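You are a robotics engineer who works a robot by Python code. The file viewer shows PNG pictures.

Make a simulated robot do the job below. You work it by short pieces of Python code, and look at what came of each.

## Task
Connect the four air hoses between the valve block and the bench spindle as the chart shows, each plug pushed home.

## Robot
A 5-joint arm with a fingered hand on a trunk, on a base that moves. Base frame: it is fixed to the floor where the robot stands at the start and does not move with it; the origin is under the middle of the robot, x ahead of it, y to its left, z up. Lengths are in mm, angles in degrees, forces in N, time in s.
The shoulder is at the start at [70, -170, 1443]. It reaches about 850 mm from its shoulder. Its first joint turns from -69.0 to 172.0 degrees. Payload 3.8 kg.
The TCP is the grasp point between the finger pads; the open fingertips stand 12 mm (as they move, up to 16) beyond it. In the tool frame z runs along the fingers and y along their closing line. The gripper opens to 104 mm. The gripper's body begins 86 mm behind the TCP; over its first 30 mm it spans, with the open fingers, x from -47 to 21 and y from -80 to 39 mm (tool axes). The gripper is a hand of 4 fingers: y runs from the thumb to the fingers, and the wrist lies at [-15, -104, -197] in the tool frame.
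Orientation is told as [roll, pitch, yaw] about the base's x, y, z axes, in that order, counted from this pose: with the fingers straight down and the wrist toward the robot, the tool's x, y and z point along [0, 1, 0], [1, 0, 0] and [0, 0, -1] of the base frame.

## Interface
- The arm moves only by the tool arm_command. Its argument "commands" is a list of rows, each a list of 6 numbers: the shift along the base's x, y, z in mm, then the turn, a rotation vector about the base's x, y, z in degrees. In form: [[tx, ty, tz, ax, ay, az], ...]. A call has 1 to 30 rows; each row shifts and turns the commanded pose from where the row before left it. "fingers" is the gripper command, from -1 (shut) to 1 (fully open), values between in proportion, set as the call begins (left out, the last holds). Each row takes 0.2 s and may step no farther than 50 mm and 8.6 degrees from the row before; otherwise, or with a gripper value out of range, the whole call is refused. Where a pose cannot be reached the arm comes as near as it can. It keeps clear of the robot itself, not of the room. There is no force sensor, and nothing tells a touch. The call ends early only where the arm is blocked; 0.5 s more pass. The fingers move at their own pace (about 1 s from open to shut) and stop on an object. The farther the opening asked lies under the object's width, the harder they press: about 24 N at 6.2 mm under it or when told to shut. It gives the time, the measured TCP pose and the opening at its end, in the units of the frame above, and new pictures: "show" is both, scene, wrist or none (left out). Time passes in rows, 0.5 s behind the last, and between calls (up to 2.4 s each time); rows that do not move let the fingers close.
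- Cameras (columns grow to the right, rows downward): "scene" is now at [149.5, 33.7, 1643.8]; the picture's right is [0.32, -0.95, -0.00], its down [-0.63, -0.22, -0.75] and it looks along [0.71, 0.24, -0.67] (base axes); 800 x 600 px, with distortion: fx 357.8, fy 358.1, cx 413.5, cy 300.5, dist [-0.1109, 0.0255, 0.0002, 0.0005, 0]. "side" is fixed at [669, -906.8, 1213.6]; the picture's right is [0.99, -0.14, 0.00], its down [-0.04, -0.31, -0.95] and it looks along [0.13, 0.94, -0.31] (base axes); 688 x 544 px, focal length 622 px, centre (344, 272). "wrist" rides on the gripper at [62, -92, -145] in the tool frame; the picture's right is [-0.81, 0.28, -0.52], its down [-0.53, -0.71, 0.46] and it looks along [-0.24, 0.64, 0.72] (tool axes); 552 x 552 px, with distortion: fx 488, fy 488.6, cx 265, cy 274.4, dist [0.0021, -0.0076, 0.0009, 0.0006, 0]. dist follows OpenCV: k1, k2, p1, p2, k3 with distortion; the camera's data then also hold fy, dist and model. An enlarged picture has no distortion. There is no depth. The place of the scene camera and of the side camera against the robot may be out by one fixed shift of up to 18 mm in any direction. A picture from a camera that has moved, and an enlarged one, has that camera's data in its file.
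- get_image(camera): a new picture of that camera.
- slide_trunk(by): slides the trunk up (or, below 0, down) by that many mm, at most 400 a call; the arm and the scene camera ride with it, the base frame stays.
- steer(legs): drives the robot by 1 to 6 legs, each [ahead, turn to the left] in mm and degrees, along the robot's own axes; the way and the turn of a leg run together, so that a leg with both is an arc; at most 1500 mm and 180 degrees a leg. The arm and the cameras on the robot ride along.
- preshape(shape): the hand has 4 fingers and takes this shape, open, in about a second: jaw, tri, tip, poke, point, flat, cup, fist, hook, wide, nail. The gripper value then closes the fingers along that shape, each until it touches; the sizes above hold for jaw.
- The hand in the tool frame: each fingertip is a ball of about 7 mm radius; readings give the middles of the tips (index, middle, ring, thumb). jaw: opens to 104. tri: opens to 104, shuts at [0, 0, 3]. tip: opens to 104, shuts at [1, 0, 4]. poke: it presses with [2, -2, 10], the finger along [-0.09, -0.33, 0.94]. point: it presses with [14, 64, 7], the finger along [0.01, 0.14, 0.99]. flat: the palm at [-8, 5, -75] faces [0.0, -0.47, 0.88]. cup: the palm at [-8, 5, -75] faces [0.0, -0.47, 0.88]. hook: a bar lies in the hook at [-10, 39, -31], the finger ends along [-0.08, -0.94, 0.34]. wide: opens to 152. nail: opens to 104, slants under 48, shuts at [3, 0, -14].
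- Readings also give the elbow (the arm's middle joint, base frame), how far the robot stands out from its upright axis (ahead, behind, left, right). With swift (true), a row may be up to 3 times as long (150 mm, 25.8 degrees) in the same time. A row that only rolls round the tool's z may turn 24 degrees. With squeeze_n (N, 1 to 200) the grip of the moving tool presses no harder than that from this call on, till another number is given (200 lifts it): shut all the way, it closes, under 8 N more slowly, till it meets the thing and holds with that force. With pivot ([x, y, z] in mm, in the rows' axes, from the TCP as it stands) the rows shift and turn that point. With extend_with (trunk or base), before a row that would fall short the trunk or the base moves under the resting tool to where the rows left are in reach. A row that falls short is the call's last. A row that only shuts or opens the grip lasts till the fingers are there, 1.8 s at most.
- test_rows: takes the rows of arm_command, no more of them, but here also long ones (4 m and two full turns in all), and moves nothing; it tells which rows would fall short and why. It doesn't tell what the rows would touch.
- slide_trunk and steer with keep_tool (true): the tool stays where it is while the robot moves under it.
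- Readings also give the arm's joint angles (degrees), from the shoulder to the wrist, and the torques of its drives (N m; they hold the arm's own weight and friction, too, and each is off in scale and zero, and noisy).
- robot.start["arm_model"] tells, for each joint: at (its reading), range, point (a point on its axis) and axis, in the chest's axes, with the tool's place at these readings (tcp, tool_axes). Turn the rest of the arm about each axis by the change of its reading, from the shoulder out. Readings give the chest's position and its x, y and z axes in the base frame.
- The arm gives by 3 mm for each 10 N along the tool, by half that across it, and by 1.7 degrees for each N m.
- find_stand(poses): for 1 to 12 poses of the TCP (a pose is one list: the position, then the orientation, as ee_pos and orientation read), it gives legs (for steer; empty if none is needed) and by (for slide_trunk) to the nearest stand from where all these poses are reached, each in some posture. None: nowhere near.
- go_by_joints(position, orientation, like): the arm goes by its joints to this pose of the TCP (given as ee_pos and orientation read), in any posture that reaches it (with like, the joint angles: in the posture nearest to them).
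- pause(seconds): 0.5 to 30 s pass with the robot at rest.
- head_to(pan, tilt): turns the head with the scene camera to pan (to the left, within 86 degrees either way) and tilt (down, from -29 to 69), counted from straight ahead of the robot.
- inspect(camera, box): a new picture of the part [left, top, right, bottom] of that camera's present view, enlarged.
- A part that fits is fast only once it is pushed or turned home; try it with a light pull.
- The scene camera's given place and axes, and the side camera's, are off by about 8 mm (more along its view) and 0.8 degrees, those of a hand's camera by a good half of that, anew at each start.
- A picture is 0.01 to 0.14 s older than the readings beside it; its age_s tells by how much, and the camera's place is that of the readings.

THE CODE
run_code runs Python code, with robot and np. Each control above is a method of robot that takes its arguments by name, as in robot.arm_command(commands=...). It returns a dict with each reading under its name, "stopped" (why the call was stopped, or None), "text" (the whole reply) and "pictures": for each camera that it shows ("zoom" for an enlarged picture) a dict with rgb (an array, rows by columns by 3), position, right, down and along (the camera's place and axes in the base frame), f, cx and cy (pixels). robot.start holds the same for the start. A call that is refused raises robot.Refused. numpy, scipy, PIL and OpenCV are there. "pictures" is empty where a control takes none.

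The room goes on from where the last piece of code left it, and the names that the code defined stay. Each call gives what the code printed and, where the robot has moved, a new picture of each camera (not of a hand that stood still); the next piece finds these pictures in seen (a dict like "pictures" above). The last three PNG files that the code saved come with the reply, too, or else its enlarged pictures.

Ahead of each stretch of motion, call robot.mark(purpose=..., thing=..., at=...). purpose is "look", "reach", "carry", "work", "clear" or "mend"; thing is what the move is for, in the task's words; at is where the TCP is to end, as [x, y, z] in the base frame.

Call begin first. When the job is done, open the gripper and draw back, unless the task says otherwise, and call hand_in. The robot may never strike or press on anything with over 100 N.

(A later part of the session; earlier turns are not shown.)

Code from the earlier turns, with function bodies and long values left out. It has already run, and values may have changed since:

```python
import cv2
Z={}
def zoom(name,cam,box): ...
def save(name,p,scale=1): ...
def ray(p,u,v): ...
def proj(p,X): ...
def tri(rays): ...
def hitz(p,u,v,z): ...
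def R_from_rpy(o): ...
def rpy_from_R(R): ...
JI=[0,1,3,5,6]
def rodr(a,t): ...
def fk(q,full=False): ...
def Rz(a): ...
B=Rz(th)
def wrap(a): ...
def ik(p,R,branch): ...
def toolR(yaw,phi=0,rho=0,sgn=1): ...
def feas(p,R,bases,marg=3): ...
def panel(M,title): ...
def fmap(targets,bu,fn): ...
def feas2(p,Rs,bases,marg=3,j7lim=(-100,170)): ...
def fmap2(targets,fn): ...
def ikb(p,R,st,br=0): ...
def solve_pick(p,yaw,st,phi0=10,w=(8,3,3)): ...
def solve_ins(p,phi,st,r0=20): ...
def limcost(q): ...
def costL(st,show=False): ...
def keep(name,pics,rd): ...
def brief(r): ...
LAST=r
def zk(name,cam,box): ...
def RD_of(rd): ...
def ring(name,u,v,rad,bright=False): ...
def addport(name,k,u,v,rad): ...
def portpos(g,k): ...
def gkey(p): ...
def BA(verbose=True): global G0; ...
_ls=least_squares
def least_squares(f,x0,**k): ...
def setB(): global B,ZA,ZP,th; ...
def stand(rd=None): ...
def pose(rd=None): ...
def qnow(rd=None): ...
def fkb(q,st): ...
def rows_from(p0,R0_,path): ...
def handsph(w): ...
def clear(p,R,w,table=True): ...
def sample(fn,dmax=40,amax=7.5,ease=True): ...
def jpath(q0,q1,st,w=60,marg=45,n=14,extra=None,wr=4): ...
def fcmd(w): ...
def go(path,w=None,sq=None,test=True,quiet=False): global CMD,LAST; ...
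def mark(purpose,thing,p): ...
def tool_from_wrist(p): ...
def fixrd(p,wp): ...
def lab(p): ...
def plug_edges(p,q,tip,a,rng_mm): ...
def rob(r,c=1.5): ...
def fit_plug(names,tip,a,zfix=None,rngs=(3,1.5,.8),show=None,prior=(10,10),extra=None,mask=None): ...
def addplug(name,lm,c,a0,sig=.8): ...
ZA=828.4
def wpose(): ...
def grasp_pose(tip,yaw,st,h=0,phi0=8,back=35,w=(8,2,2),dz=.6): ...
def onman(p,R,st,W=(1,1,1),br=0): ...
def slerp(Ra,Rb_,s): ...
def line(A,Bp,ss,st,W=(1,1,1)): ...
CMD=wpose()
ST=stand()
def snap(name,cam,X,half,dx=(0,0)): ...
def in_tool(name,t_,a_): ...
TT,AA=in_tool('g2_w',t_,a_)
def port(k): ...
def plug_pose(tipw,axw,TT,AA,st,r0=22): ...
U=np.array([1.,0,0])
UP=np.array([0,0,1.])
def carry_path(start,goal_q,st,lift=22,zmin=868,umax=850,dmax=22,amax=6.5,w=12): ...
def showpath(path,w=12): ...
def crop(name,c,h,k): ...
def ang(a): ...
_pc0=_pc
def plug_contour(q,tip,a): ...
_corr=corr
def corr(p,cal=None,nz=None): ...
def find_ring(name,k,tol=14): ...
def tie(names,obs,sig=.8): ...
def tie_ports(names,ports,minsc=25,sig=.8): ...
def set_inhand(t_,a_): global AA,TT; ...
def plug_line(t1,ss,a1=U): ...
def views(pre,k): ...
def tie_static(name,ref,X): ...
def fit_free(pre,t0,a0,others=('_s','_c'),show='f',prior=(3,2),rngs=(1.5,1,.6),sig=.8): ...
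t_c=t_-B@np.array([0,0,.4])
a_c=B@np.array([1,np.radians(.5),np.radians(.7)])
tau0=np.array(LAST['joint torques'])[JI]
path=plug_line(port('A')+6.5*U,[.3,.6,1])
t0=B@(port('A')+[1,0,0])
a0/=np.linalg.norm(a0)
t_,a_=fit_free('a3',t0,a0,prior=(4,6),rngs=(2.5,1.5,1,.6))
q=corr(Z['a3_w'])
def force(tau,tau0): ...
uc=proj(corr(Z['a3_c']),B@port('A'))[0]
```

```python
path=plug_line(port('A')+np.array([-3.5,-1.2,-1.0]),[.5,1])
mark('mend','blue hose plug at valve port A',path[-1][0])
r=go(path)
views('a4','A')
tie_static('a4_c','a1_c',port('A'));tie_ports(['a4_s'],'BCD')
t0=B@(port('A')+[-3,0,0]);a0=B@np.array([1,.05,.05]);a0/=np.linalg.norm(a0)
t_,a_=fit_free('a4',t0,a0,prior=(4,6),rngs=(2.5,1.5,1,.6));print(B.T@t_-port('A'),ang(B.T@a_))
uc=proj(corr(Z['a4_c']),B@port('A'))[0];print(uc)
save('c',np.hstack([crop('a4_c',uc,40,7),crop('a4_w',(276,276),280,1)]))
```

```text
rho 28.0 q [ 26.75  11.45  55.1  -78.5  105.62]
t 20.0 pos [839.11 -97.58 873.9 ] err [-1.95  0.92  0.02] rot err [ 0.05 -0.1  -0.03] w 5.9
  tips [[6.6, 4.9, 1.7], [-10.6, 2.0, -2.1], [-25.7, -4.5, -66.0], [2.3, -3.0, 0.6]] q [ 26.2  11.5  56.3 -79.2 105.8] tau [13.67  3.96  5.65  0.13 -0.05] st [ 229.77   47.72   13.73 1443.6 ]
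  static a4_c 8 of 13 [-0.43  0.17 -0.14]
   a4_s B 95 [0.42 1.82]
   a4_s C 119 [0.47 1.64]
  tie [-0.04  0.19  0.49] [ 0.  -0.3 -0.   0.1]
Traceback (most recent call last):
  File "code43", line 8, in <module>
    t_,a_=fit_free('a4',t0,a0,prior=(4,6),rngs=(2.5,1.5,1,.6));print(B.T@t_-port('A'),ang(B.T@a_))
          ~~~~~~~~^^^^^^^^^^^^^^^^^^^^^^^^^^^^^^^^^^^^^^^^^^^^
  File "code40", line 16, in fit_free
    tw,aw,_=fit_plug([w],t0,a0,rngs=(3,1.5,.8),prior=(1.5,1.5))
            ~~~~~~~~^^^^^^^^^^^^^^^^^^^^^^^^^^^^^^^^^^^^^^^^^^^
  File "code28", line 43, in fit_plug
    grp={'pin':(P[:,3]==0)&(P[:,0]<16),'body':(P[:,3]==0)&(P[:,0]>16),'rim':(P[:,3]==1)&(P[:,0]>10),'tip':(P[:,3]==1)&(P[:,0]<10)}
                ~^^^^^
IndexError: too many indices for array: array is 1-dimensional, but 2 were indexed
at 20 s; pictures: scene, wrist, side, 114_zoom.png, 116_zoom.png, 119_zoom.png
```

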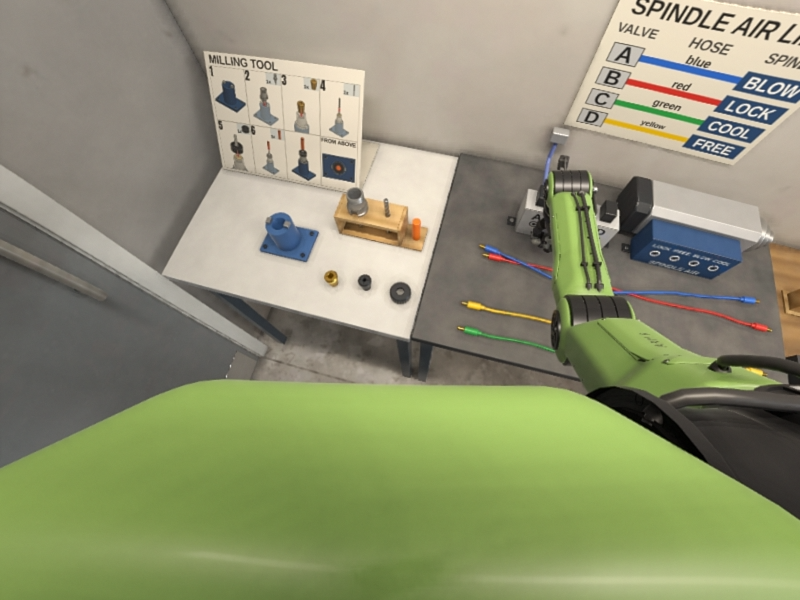

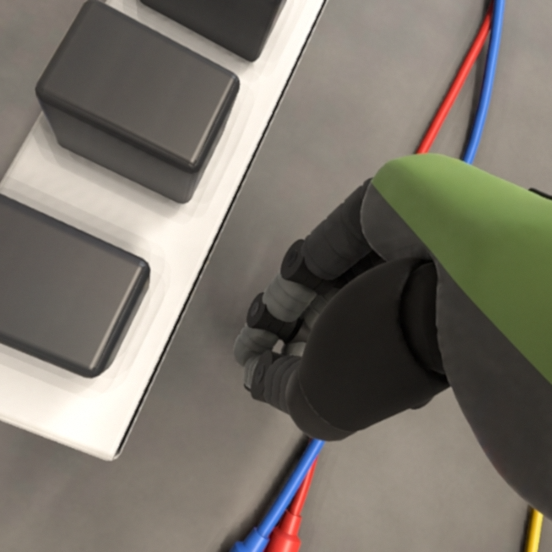

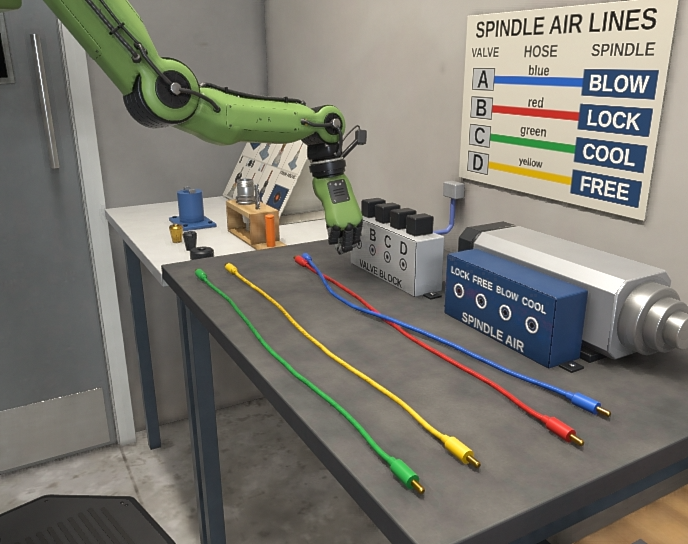

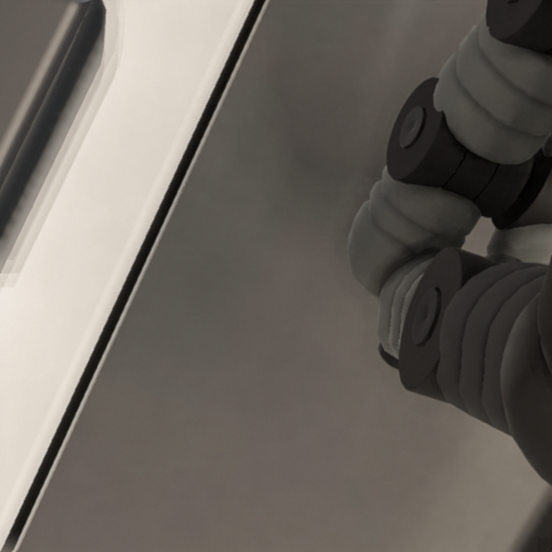

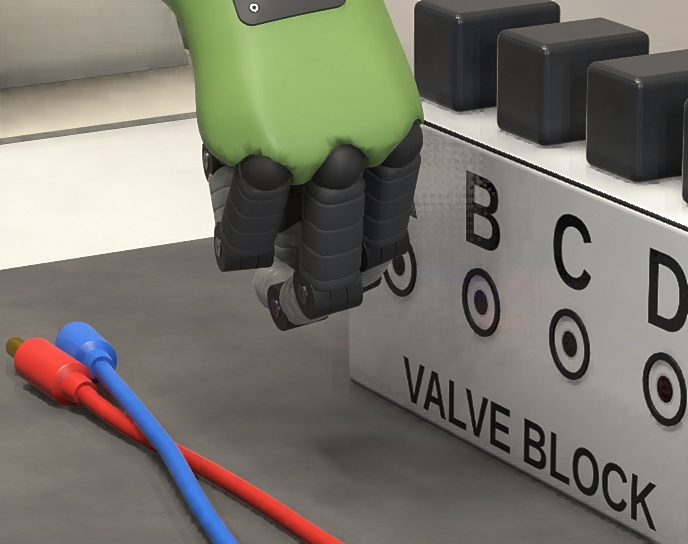

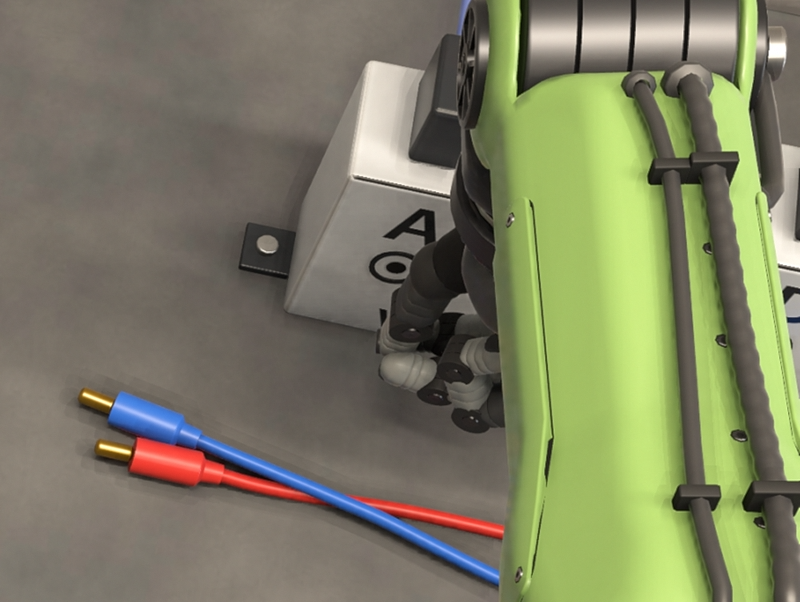

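```python
q=corr(Z['a4_c']);LP={}
for c,a,b in(('blue',(80,394),(200,441)),('red',(95,448),(224,474))):
    A_,B_=hitz(q,*a,ZA),hitz(q,*b,ZA);t_,a_,inf=fit_plug(['a4_c'],A_,A_-B_,zfix=ZA);print(c,B.T@t_,ang(B.T@a_),inf)
    t_,a_,inf=fit_plug(['a4_c','a4_s'],t_,a_,show='f'+c);print(c,B.T@t_,ang(B.T@a_),inf);LP[c]=(B.T@t_,B.T@a_)
for s in(0,16,25,35,45,55):
    p=LP['blue'][0]-s*LP['blue'][1];d=p-LP['red'][0];print(s,p,'from red axis',np.linalg.norm(np.cross(d,LP['red'][1])),'s red',-d@LP['red'][1])
# finger outline against the panel plane, in the tool frame (a2 picture)
q=corr(Z['a2_wrist']);rd=Z['a2_wrist']['rd'];Rt=R_from_rpy(rd['orientation']);pt=np.array(rd['ee_pos'])
for n,uv,yz in(('tip',(232,334),(11,4)),('DIP',(246,300),(28,-12)),('PIP',(280,256),(38,-40))):
    o,d=ray(q,*uv);o=Rt.T@(o-pt);d=Rt.T@d;k=((np.array(yz)-o[1:])@d[1:])/(d[1:]@d[1:]);print(n,o+k*d)
```

```text
blue [813.13  20.38 828.4 ] [80.19 -0.  ] {'n': [67], 'med': 0.13, 'pin': -0.02, 'body': -0.04, 'rim': -0.22, 'tip': 0.43}
blue [813.73  19.61 827.39] [75.58 -7.08] {'n': [67, 33], 'med': 0.13, 'pin': 0.01, 'body': -0.08, 'rim': 0.05, 'tip': -0.07}
red [789.89   8.55 828.4 ] [90.12 -0.  ] {'n': [67], 'med': 0.15, 'pin': 0.01, 'body': -0.0, 'rim': 0.11, 'tip': -0.13}
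red [788.6    8.59 830.78] [91.26  2.14] {'n': [67, 42], 'med': 0.12, 'pin': 0.05, 'body': 0.02, 'rim': 0.13, 'tip': -0.08}
0 [813.73  19.61 827.39] from red axis 25.649053373088062 s red -10.329057624857004
16 [809.78   4.23 829.36] from red axis 21.115446777858924 s red 4.874142074290674
25 [807.55  -4.42 830.47] from red axis 18.667014440478667 s red 13.425941905061245
35 [805.08 -14.03 831.7 ] from red axis 16.08361968905185 s red 22.927941717028546
45 [802.61 -23.64 832.93] from red axis 13.723418511064105 s red 32.42994152899584
55 [800.14 -33.25 834.16] from red axis 11.722013824608977 s red 41.931941340963135
tip [16.75  9.36  5.08]
DIP [19.78 19.3  -5.27]
PIP [ 21.27  26.49 -28.72]
at 20 s; pictures: fblue.png, fred.png
```

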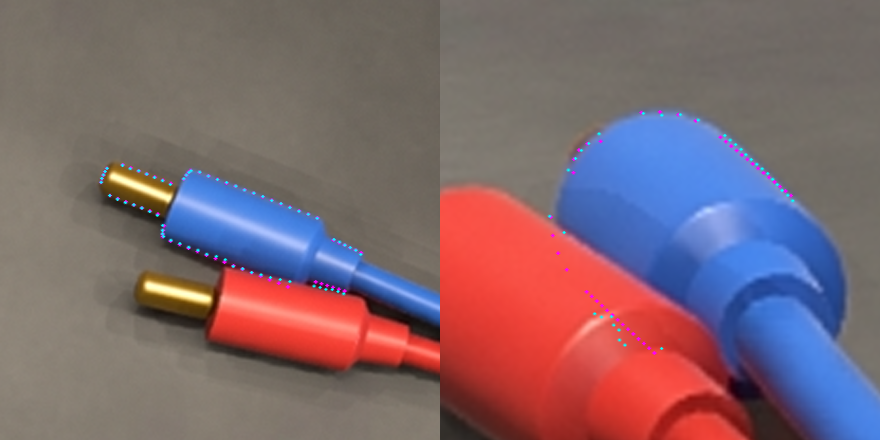

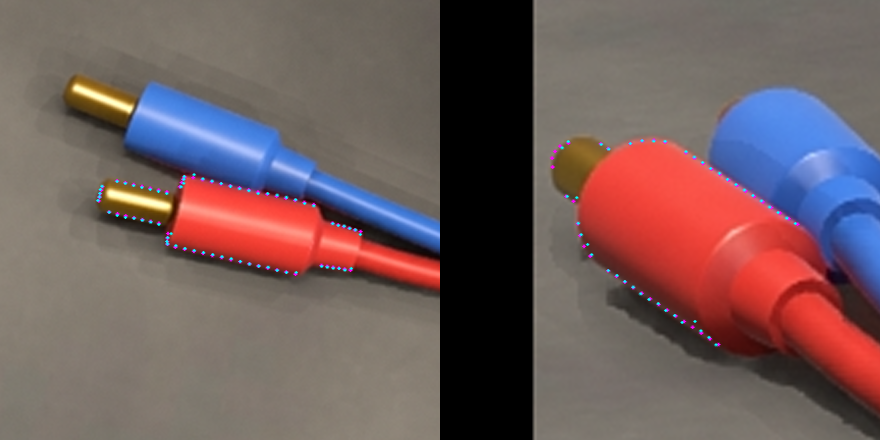

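```python
ZT=821.1
CT=np.array([0,0,3.8])
def grasp_pose(tip,yaw,st,h=0,phi0=4.5,back=35,w=(8,1,1),side=0,br=0):
    """h=0: the lowest fingertip just touches the bench"""
    a=np.array([np.cos(np.radians(yaw)),np.sin(np.radians(yaw)),0]);n=np.array([a[1],-a[0],0])
    c=np.array([tip[0],tip[1],ZT+7.5+h])-back*a+side*n
    p=c+[0,0,3.8]
    for i in range(2):
        x,q,res,cc=solve_pick(p,yaw,st,phi0,w);R=toolR(yaw+x[0],x[1],x[2]);p=c-R@CT
        low=min((p+R@np.array(f))[2] for f in([9,14,4],[-9,14,4.1],[0,-14,3.6]));p[2]+=ZT+6.9+h-low
    return p,R,x,q
ST=np.array([230.5,47.3,13.69,1443.9])
tb,ab=LP['blue'];yb=ang(ab)[0]+1.5
ph,Rh,x,qh=grasp_pose(tb,yb,ST,h=28,back=10,side=5.7);print(ph,x,qh)
print(grasp_pose([830,68],85,ST)[2:])
Qf=jpath(ikb(*CMD,ST)[0],qh,ST,w=22,marg=25,extra=lambda s,p,R,q:[max(0,min(875,ph[2]+(1-s)*100)-p[2])/2])
path=sample(lambda s:fkb(Qf(s),ST),dmax=22,amax=7.5);path[-1]=(ph,Rh)
for p,R in path: print(p,round(clear(p,R,22)))
mark('mend','blue hose, left plug',ph)
r=go(path,w=22)
snap('m1_w','wrist',tb-[8,15,0],45);snap('m1_s','side',tb-[8,15,-12],50);
```

```text
[817.07   8.27 860.87] [16.39  4.86  0.07] [ 12.94   2.49  70.06 -45.89  12.1 ]
(array([11.64,  4.76,  0.03]), array([ 17.91,   0.47,  57.11, -37.81,   8.64]))
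[836.54 -94.68 874.3 ] 23
[828.58 -86.38 874.94] 27
[822.21 -77.52 875.56] 29
[817.04 -68.41 876.27] 30
[812.87 -59.25 877.11] 29
[809.56 -50.2  878.07] 29
[807.06 -41.38 879.07] 28
[805.38 -32.91 879.97] 27
[804.56 -24.87 880.55] 27
[804.65 -17.35 880.49] 27
[805.73 -10.42 879.41] 24
[807.84  -4.15 876.85] 26
[810.95   1.41 872.3 ] 32
[814.91   6.22 865.34] 32
[817.07   8.27 860.87] 28
t 23.7 pos [816.21   7.74 861.5 ] err [-0.86 -0.53  0.63] rot err [ 0.16 -0.46 -0.07] w 20.9
  tips [[9.7, 17.6, 4.1], [-9.3, 18.4, 3.9], [-25.0, -7.7, -54.6], [0.1, -18.8, 2.9]] q [ 12.4   2.5  71.  -45.7  12.3] tau [10.73  0.77  6.64  0.7   0.02] st [ 229.92   47.55   13.69 1443.5 ]
at 24 s; pictures: scene, wrist, side, 126_zoom.png, 128_zoom.png
```

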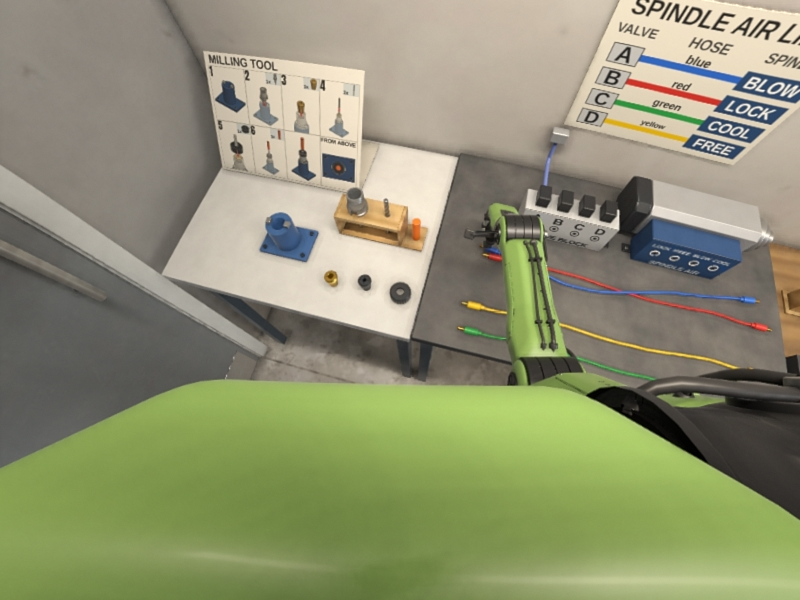

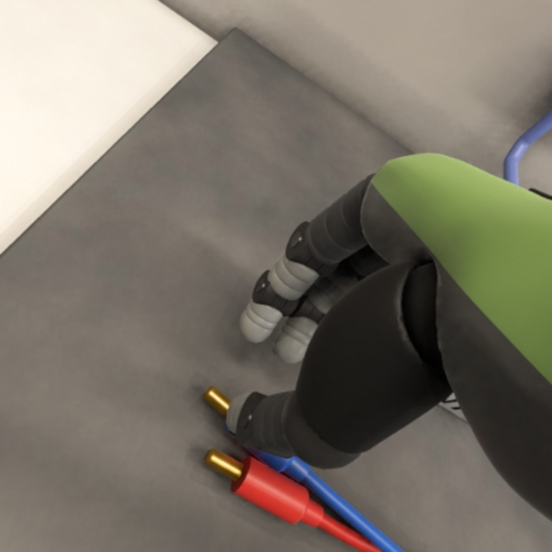

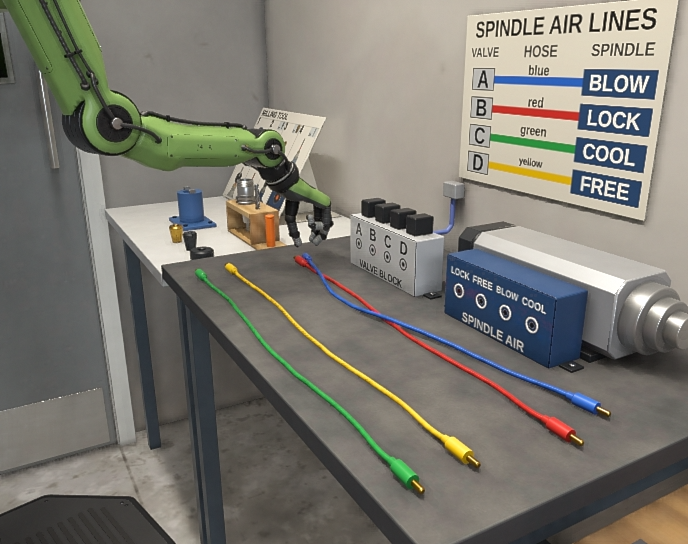

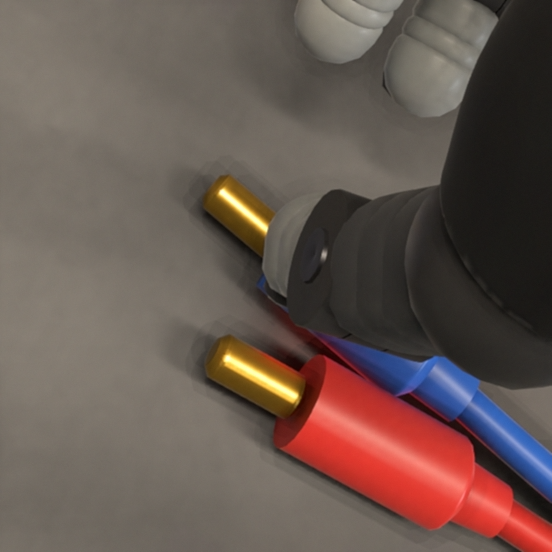

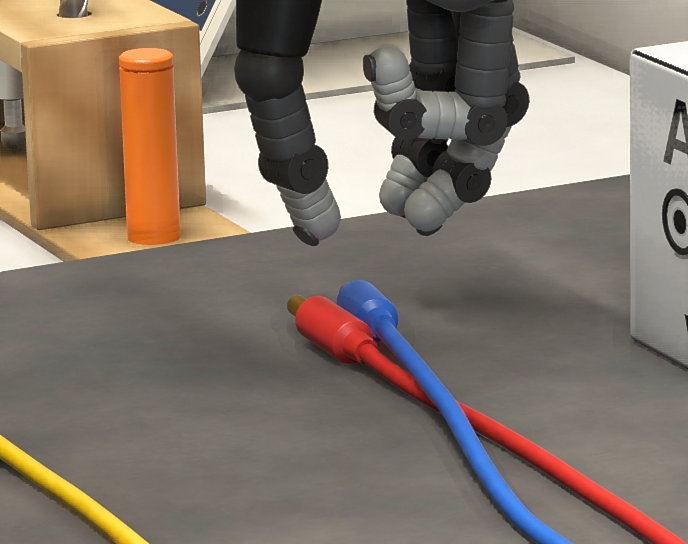

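```python
def best_pose(wp=None):
    """mean of the TCP reading and of the wrist camera's reading"""
    a,R=wpose();p,R2=pose();return (a+p)/2,slerp(R,R2,.5)
def settle(name):
    """give the wrist picture the mean pose"""
    p,R=best_pose();Z[name]['dpos']=B@p-np.array(Z[name]['rd']['ee_pos']);return p,R
pm,Rm_=settle('m1_w');print(pm,pm-CMD[0])
for c in('blue','red'):
    t_,a_,inf=fit_plug(['m1_w','m1_s','a4_c'],B@LP[c][0],B@LP[c][1],show='f'+c);print(c,B.T@t_,ang(B.T@a_),inf);LP[c]=(B.T@t_,B.T@a_)
def plug_dist(X,pl):
    t,a=pl;s=-(X-t)@a;r=np.linalg.norm(X-t+s*a)
    return min(np.hypot(max(0,lo-s,s-hi),max(0,r-rr)) for lo,hi,rr in((0,1.3,2),(1.3,16,3.3),(16,44.4,7.33),(44,54.4,4.5),(54,150,3.3))),s,r
tb,ab=LP['blue'];nb=np.cross(ab,UP);nb/=np.linalg.norm(nb)
thumb=np.array([0,-16,3.2]);tgt=tb-8*ab-13*nb
pg,Rg,x,q=grasp_pose(tb,yb,ST,back=5,side=3);d=tgt-(pg+Rg@thumb);pg[:2]+=d[:2];Rg=onman(pg,Rg,ST);print(pg,x)
for n,f in(('thumb',thumb),('index',[9.5,15,4]),('middle',[-9.2,15.5,4])):
    X=pg+Rg@np.array(f);print(n,X,[np.array(plug_dist(X,LP[c])) for c in('blue','red')])
```

```text
[816.2    8.38 861.46] [-0.88  0.12  0.59]
blue [813.99  19.83 827.01] [76.21 -5.94] {'n': [37, 34, 67], 'med': 0.17, 'pin': -0.06, 'body': -0.04, 'rim': -0.02, 'tip': -0.03}
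red [788.93   8.67 830.01] [90.6   1.33] {'n': [67, 43, 67], 'med': 0.13, 'pin': -0.07, 'body': -0.02, 'rim': -0.14, 'tip': -0.09}
[815.45  16.16 832.87] [17.3   4.88  0.07]
thumb [799.47  15.18 829.71] [array([ 9.71,  8.21, 13.13]), array([10.62, -6.39, 10.62])]
index [829.63  27.11 829.69] [array([ 15.88, -10.46,  13.98]), array([ 42.26, -18.  ,  40.9 ])]
middle [831.58   8.58 828.05] [array([15.46,  6.81, 19.77]), array([38.57,  0.59, 42.69])]
at 24 s; pictures: fblue.png, fred.png
```

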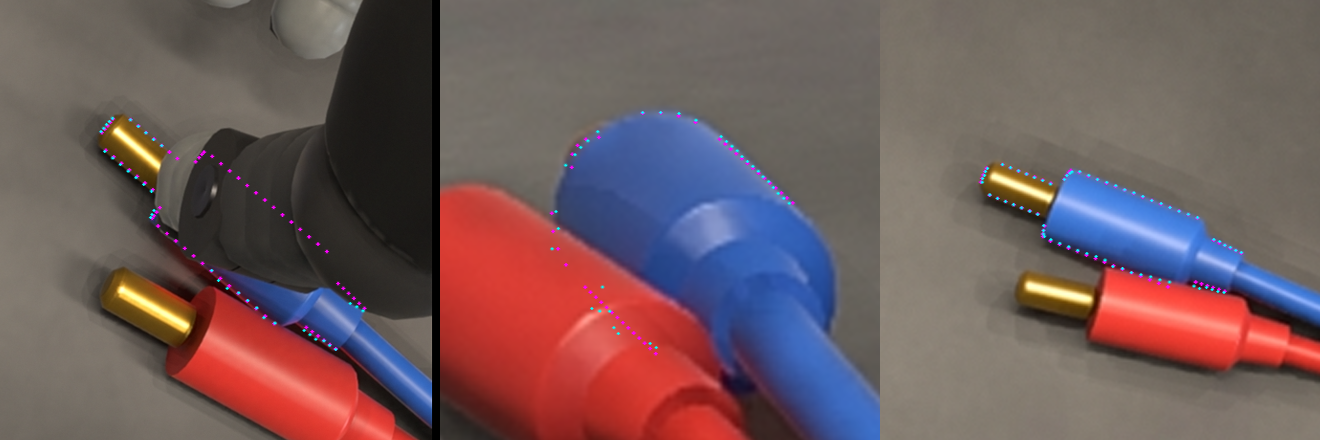

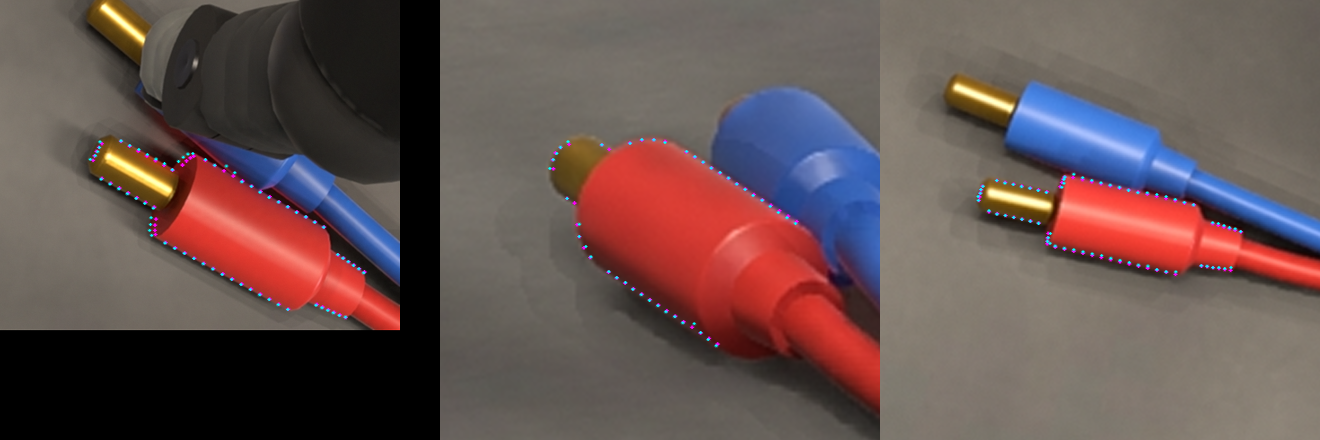

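```python
for nm_,tp in(('blue',[826,45]),('blue',[832,20]),('red',[789,8.6]),('yellow',[655,34]),('green',[594.7,29.6])):
    out=[]
    for dps in(-20,-10,0,10,20,30):
        for dz in (0,-80):
            st=ST+[0,0,dps,dz];p,R,x,q=grasp_pose(tp,90,st,w=(8,.3,.3));out.append((dps,dz,round(float(90+x[0]),1)))
    print(nm_,tp,out)
```

```text
blue [826, 45] [(-20, 0, 100.1), (-20, -80, 103.3), (-10, 0, 97.2), (-10, -80, 98.5), (0, 0, 94.1), (0, -80, 93.6), (10, 0, 91.0), (10, -80, 88.4), (20, 0, 88.1), (20, -80, 82.5), (30, 0, 85.5), (30, -80, 73.6)]
blue [832, 20] [(-20, 0, 96.9), (-20, -80, 99.6), (-10, 0, 93.9), (-10, -80, 94.8), (0, 0, 90.7), (0, -80, 89.8), (10, 0, 87.5), (10, -80, 84.3), (20, 0, 84.4), (20, -80, 77.7), (30, 0, 81.4), (30, -80, 66.4)]
red [789, 8.6] [(-20, 0, 95.9), (-20, -80, 98.5), (-10, 0, 93.0), (-10, -80, 93.8), (0, 0, 90.4), (0, -80, 89.3), (10, 0, 88.2), (10, -80, 84.8), (20, 0, 86.8), (20, -80, 79.8), (30, 0, 87.3), (30, -80, 72.7)]
yellow [655, 34] [(-20, 0, 98.2), (-20, -80, 102.5), (-10, 0, 97.6), (-10, -80, 99.6), (0, 0, 98.0), (0, -80, 98.0), (10, 0, 99.7), (10, -80, 98.0), (20, 0, 103.5), (20, -80, 100.9), (30, 0, 111.5), (30, -80, 112.0)]
green [594.7, 29.6] [(-20, 0, 95.5), (-20, -80, 99.5), (-10, 0, 96.8), (-10, -80, 98.7), (0, 0, 99.1), (0, -80, 99.4), (10, 0, 102.9), (10, -80, 102.1), (20, 0, 109.2), (20, -80, 108.6), (30, 0, 119.2), (30, -80, 124.2)]
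at 24 s; pictures: none, as the robot has not moved
```

```python
off=np.array([-.8,.1,.5])
pg2=pg-off
mark('mend','blue hose, left plug',pg)
r=go(line(CMD,(pg2,Rg),[.35,.7,.92,1],ST),w=18,quiet=True)
r=go([CMD]*4,w=0,sq=6)
snap('m2_w','wrist',tb-[4,12,0],45);snap('m2_s','side',tb-[8,15,-12],50);
```

```text
t 26.7 pos [814.16  17.25 833.5 ] err [-2.09  1.2   1.13] rot err [ 0.31 -0.17 -0.16] w 1.3
  tips [[7.3, 5.3, 2.8], [-9.0, 6.5, 3.6], [-24.7, -6.3, -62.3], [1.1, -8.7, 2.4]] q [ 14.3   1.7  62.5 -39.4  11.4] tau [10.27  0.76  5.5   0.39 -0.01] st [ 229.77   47.72   13.69 1443.5 ]
at 27 s; pictures: scene, wrist, side, 137_zoom.png, 139_zoom.png
```

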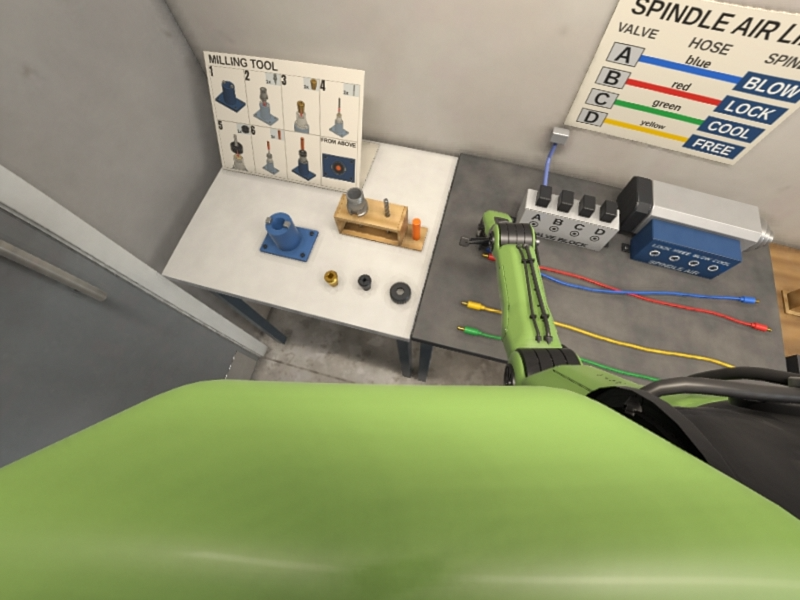

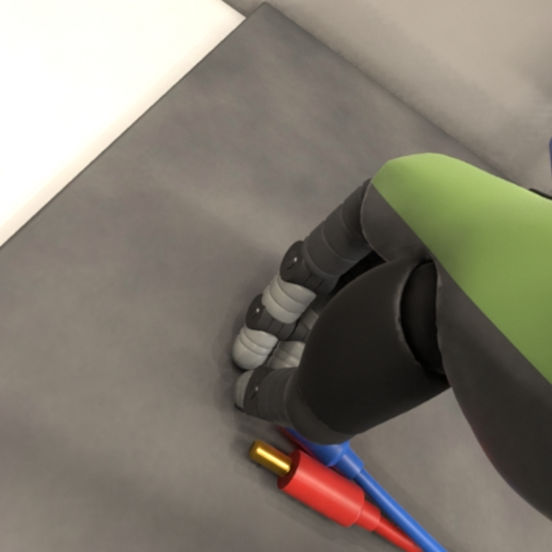

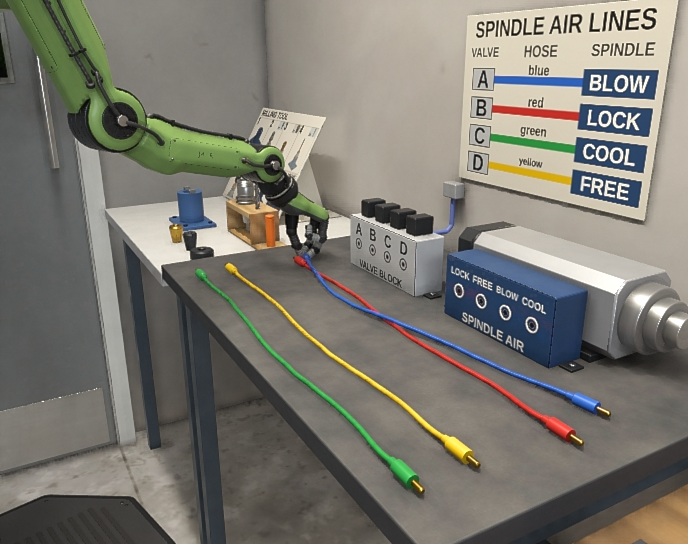

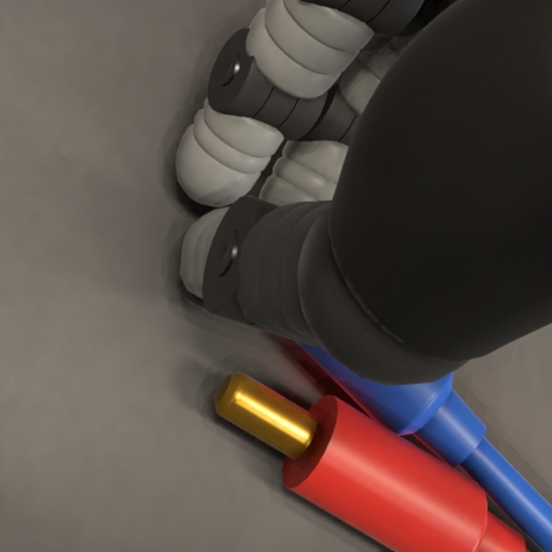

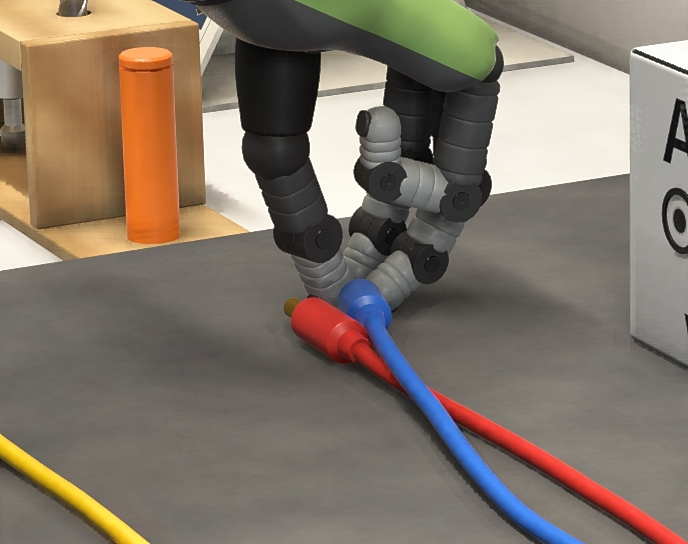

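```python
p0=CMD[0].copy();path=[]
for du,dv,dz,phi in((2,1,2.5,4.5),(10,4,3.5,4),(18,10,3.5,3.5),(21,19,3,2.5),(19,28,2,2),(16,34,.8,1.5)):
    p=p0+[du,dv,dz];x,q,res,cc=solve_pick(p,95,ST,phi,(20,.3,.3));path.append((p,toolR(95+x[0],x[1],x[2])))
print(95+x[0])
mark('mend','blue hose, left plug',path[-1][0])
r=go(path)
snap('m3_w','wrist',CMD[0]-[0,15,5],50);snap('m3_s','side',CMD[0]-[0,15,0],50);snap('m3_c','scene',CMD[0]-[0,15,0],50);
```

```text
103.37903751179974
t 28.5 pos [830.23  50.69 834.4 ] err [-2.02  0.63  1.23] rot err [ 0.19 -0.37 -0.08] w 0.1
  tips [[7.7, 3.6, 3.0], [-9.1, 4.4, 4.0], [-24.9, -4.2, -64.6], [1.1, -8.1, 3.2]] q [ 19.8  -1.1  54.9 -37.3   0.9] tau [11.79 -0.6   5.8   0.53  0.02] st [ 229.6    47.57   13.69 1443.6 ]
at 28 s; pictures: scene, wrist, side, 145_zoom.png, 147_zoom.png, 150_zoom.png
```

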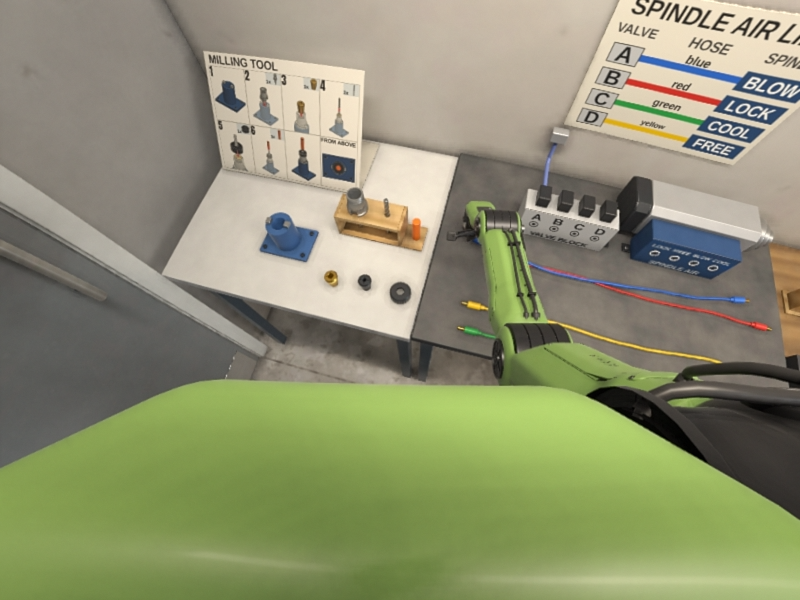

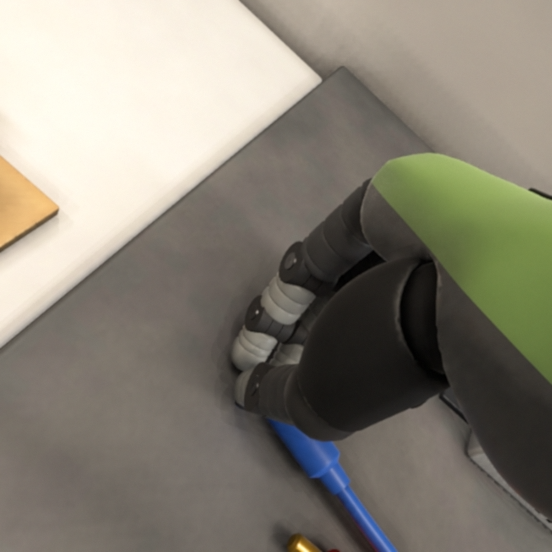

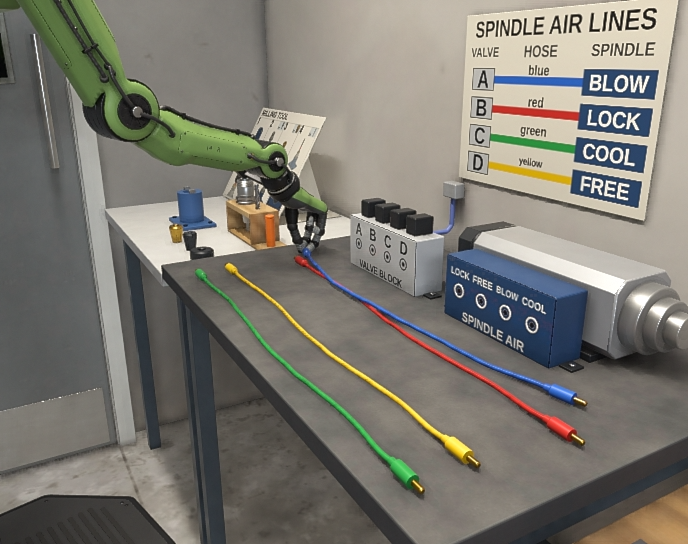

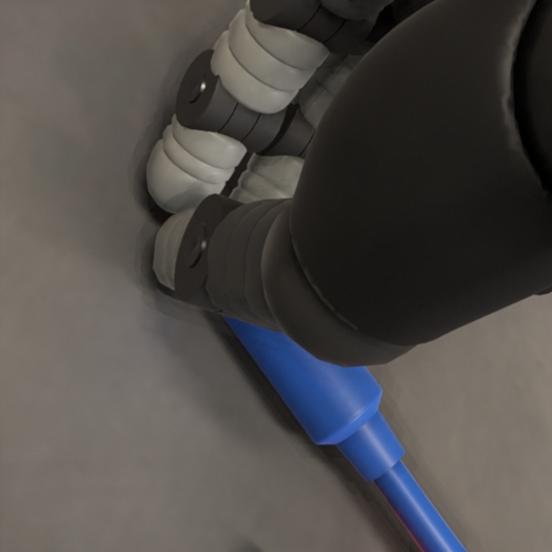

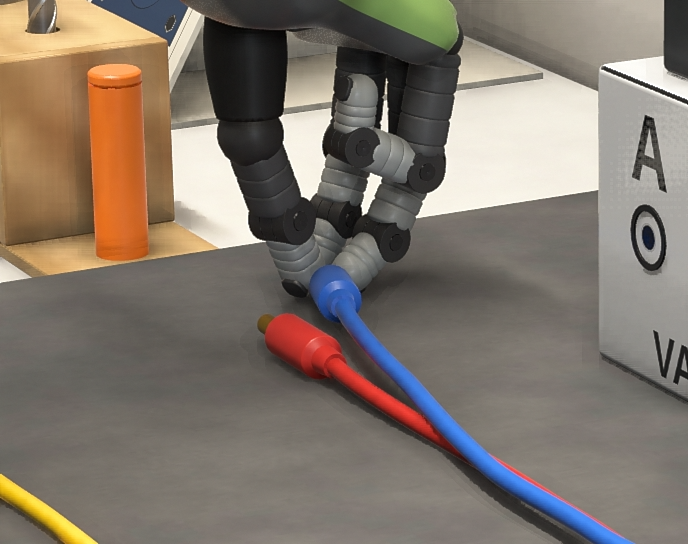

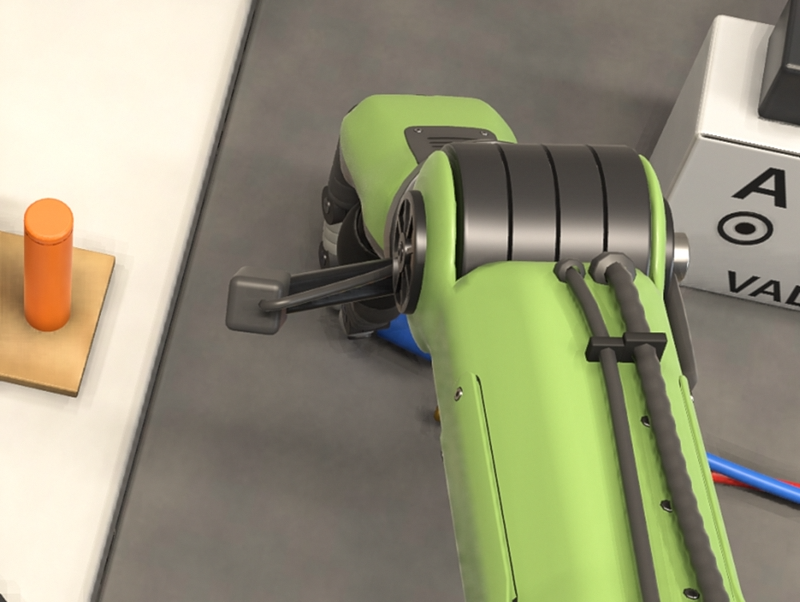

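```python
pm,Rm_=settle('m3_w');q=corr(Z['m3_w'])
A_,B_=hitz(q,352,407,ZA),hitz(q,388,467,ZA);a0=(A_-B_)/np.linalg.norm(A_-B_);print(B.T@B_,ang(B.T@a0))
a0=B@np.array([np.cos(1.33),np.sin(1.33),0])
t_,a_,inf=fit_plug(['m3_w','m3_s'],B_+54.4*a0,a0,show='f',prior=(2,10));print(B.T@t_,ang(B.T@a_),inf)
t_,a_,inf=fit_plug(['m3_w'],B_+54.4*a0,a0,zfix=ZA,prior=(2,10));print(B.T@t_,ang(B.T@a_),inf)
q=corr(Z['m3_s']);print(B.T@hitz(q,262,322,ZA))
q=corr(dict(seen['wrist'],cam='wrist'));print(B.T@hitz(q,291,542,ZA),[B.T@hitz(q,*k,ZA-2) for k in((345,492),(365,520),(388,550))])
```

```text
[817.39   0.31 828.4 ] [68.15  0.  ]
[831.72  51.18 828.88] [73.43 -0.06] {'n': [29, 41], 'med': 0.18, 'body': -0.1, 'rim': -0.02, 'tip': 0.25}
[830.28  51.79 828.4 ] [75.62 -0.  ] {'n': [31], 'med': 0.13, 'body': -0.0, 'rim': 0.01}
[789.59  10.66 828.4 ]
[789.4   10.95 828.4 ] [array([818.33,  -2.09, 826.4 ]), array([814.95, -14.02, 826.4 ]), array([811.8 , -27.24, 826.4 ])]
at 28 s; pictures: f.png
```

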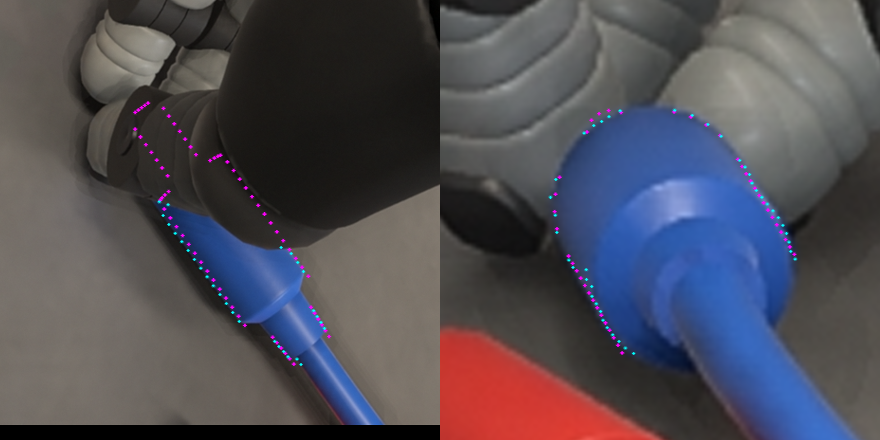

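```python
p0=CMD[0].copy();path=[]
for du,dv,dz,phi in((-5,4,.5,1.5),(-13,8,.5,1.5),(-20,10,0,1.5)):
    p=p0+[du,dv,dz];x,q,res,cc=solve_pick(p,95,ST,phi,(20,.3,.3));path.append((p,toolR(95+x[0],x[1],x[2])))
mark('mend','blue hose, left plug',path[-1][0])
r=go(path,quiet=True)
r=go([CMD]*2,w=34)
snap('m4_w','wrist',CMD[0]-[0,22,5],50);snap('m4_s','side',CMD[0]-[0,15,0],50);
```

```text
t 31.3 pos [810.38  59.79 833.9 ] err [-1.86 -0.26  0.73] rot err [ 0.24 -0.14 -0.32] w 34.2
  tips [[9.3, 24.0, 3.7], [-9.1, 23.8, 3.6], [-25.4, -7.1, -56.0], [0.3, -25.2, 3.5]] q [ 16.3  -2.4  60.1 -39.1  -0.9] tau [11.96 -0.49  6.12  0.67  0.01] st [ 229.92   47.55   13.69 1443.5 ]
at 31 s; pictures: scene, wrist, side, 159_zoom.png, 161_zoom.png
```

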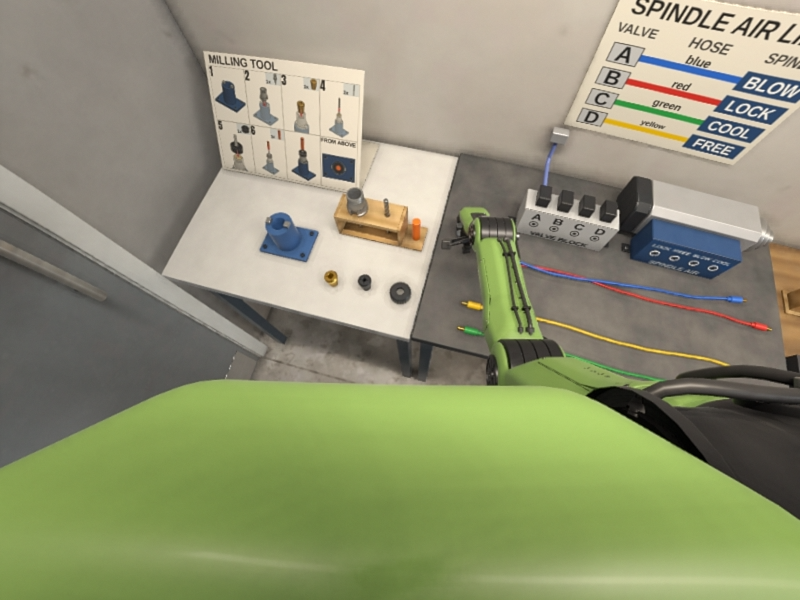

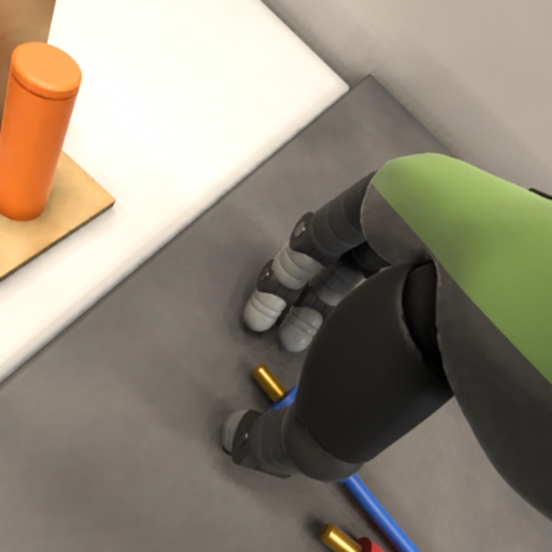

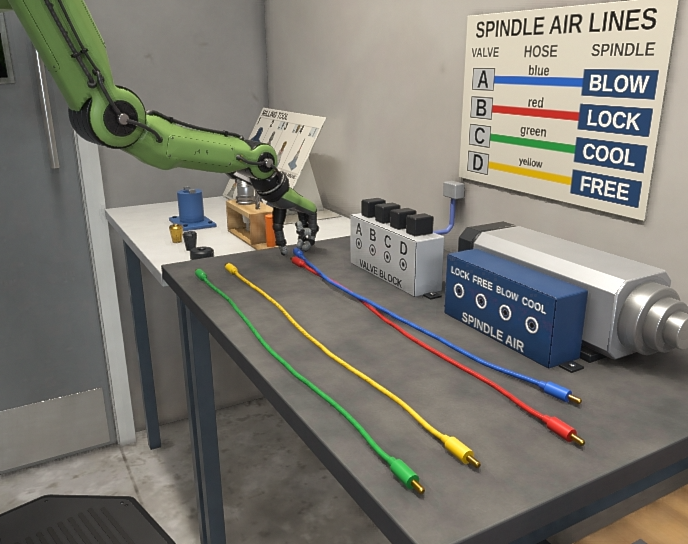

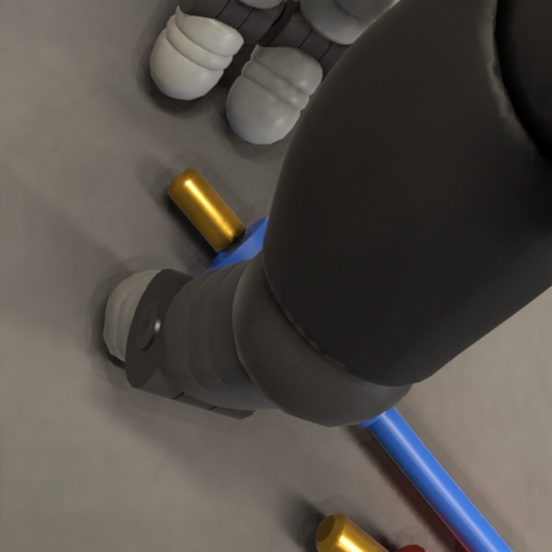

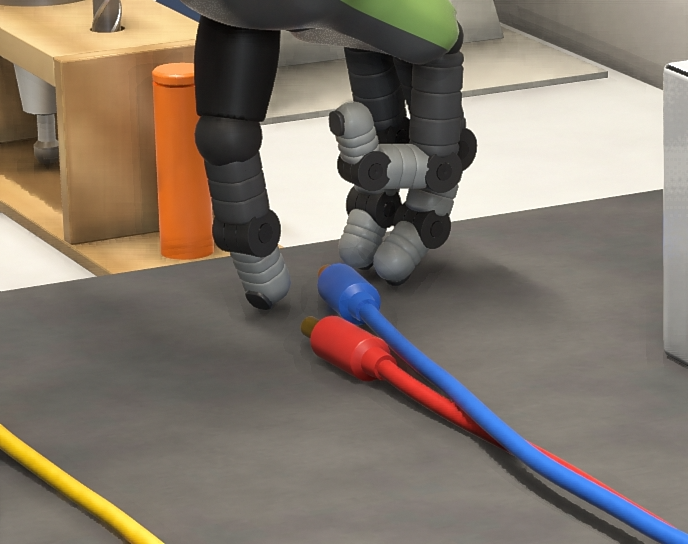

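```python
pm,Rm_=settle('m4_w');q=corr(Z['m4_w'])
A_,B_=hitz(q,180,178,ZA),hitz(q,378,415,ZA);a0=(A_-B_)/np.linalg.norm(A_-B_);print(B.T@A_,B.T@B_,ang(B.T@a0),pm-CMD[0])
t_,a_,inf=fit_plug(['m4_w','m4_s'],A_,a0,show='f',prior=(2,3));print(B.T@t_,ang(B.T@a_),inf)
t_,a_,inf=fit_plug(['m4_w'],A_,a0,zfix=ZA,prior=(2,3));print(B.T@t_,ang(B.T@a_),inf)
tr_=B.T@hitz(q,329,527,ZA);print('red',tr_);LP['red']=(tr_,np.array([0,1.,0]));LP['blue']=(B.T@A_,B.T@a0)
for phi0 in(4.5,6):
  pg,Rg,x,q_=grasp_pose(B.T@A_,ang(B.T@a0)[0],ST,phi0=phi0,w=(8,.3,.3));print(pg,x)
  for n,f in(('thumb',[0,-25,3.5]),('index',[9.3,24,3.7]),('middle',[-9.1,24,3.6])):
    X=pg+Rg@np.array(f);print(n,X,[np.array(plug_dist(X,LP[c])) for c in('blue','red')])
```

```text
[812.85  62.71 828.4 ] [804.36   8.84 828.4 ] [81.04  0.  ] [-1.15 -0.05  0.78]
[813.78  63.14 827.11] [78.99 -4.69] {'n': [29, 41], 'med': 0.2, 'pin': -0.13, 'body': 0.08, 'rim': -0.09, 'tip': 0.23}
[812.72  63.18 828.4 ] [81.46  0.  ] {'n': [27], 'med': 0.1, 'pin': -0.11, 'body': 0.8, 'rim': -0.02, 'tip': 0.03}
red [782.36   9.06 828.4 ]
[807.44  27.84 832.8 ] [15.9   4.53  0.  ]
thumb [782.59  25.09 829.31] [array([16.72, 41.87, 24.05]), array([ 16.04, -16.04,   0.94])]
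index [830.11  40.23 829.84] [array([13.27, 19.52, 20.6 ]), array([ 55.07, -31.17,  47.77])]
middle [832.33  22.01 828.49] [array([18.24, 37.17, 25.57]), array([ 48.8 , -12.96,  49.97])]
[807.44  27.74 833.02] [13.76  6.03  0.  ]
thumb [782.49  26.01 829.54] [array([16.97, 40.98, 24.3 ]), array([ 16.96, -16.96,   1.15])]
index [830.55  39.35 830.32] [array([13.87, 20.32, 21.2 ]), array([ 54.92, -30.29,  48.23])]
middle [832.08  21.11 828.49] [array([18.14, 38.1 , 25.47]), array([ 48.3 , -12.05,  49.72])]
at 31 s; pictures: f.png
```

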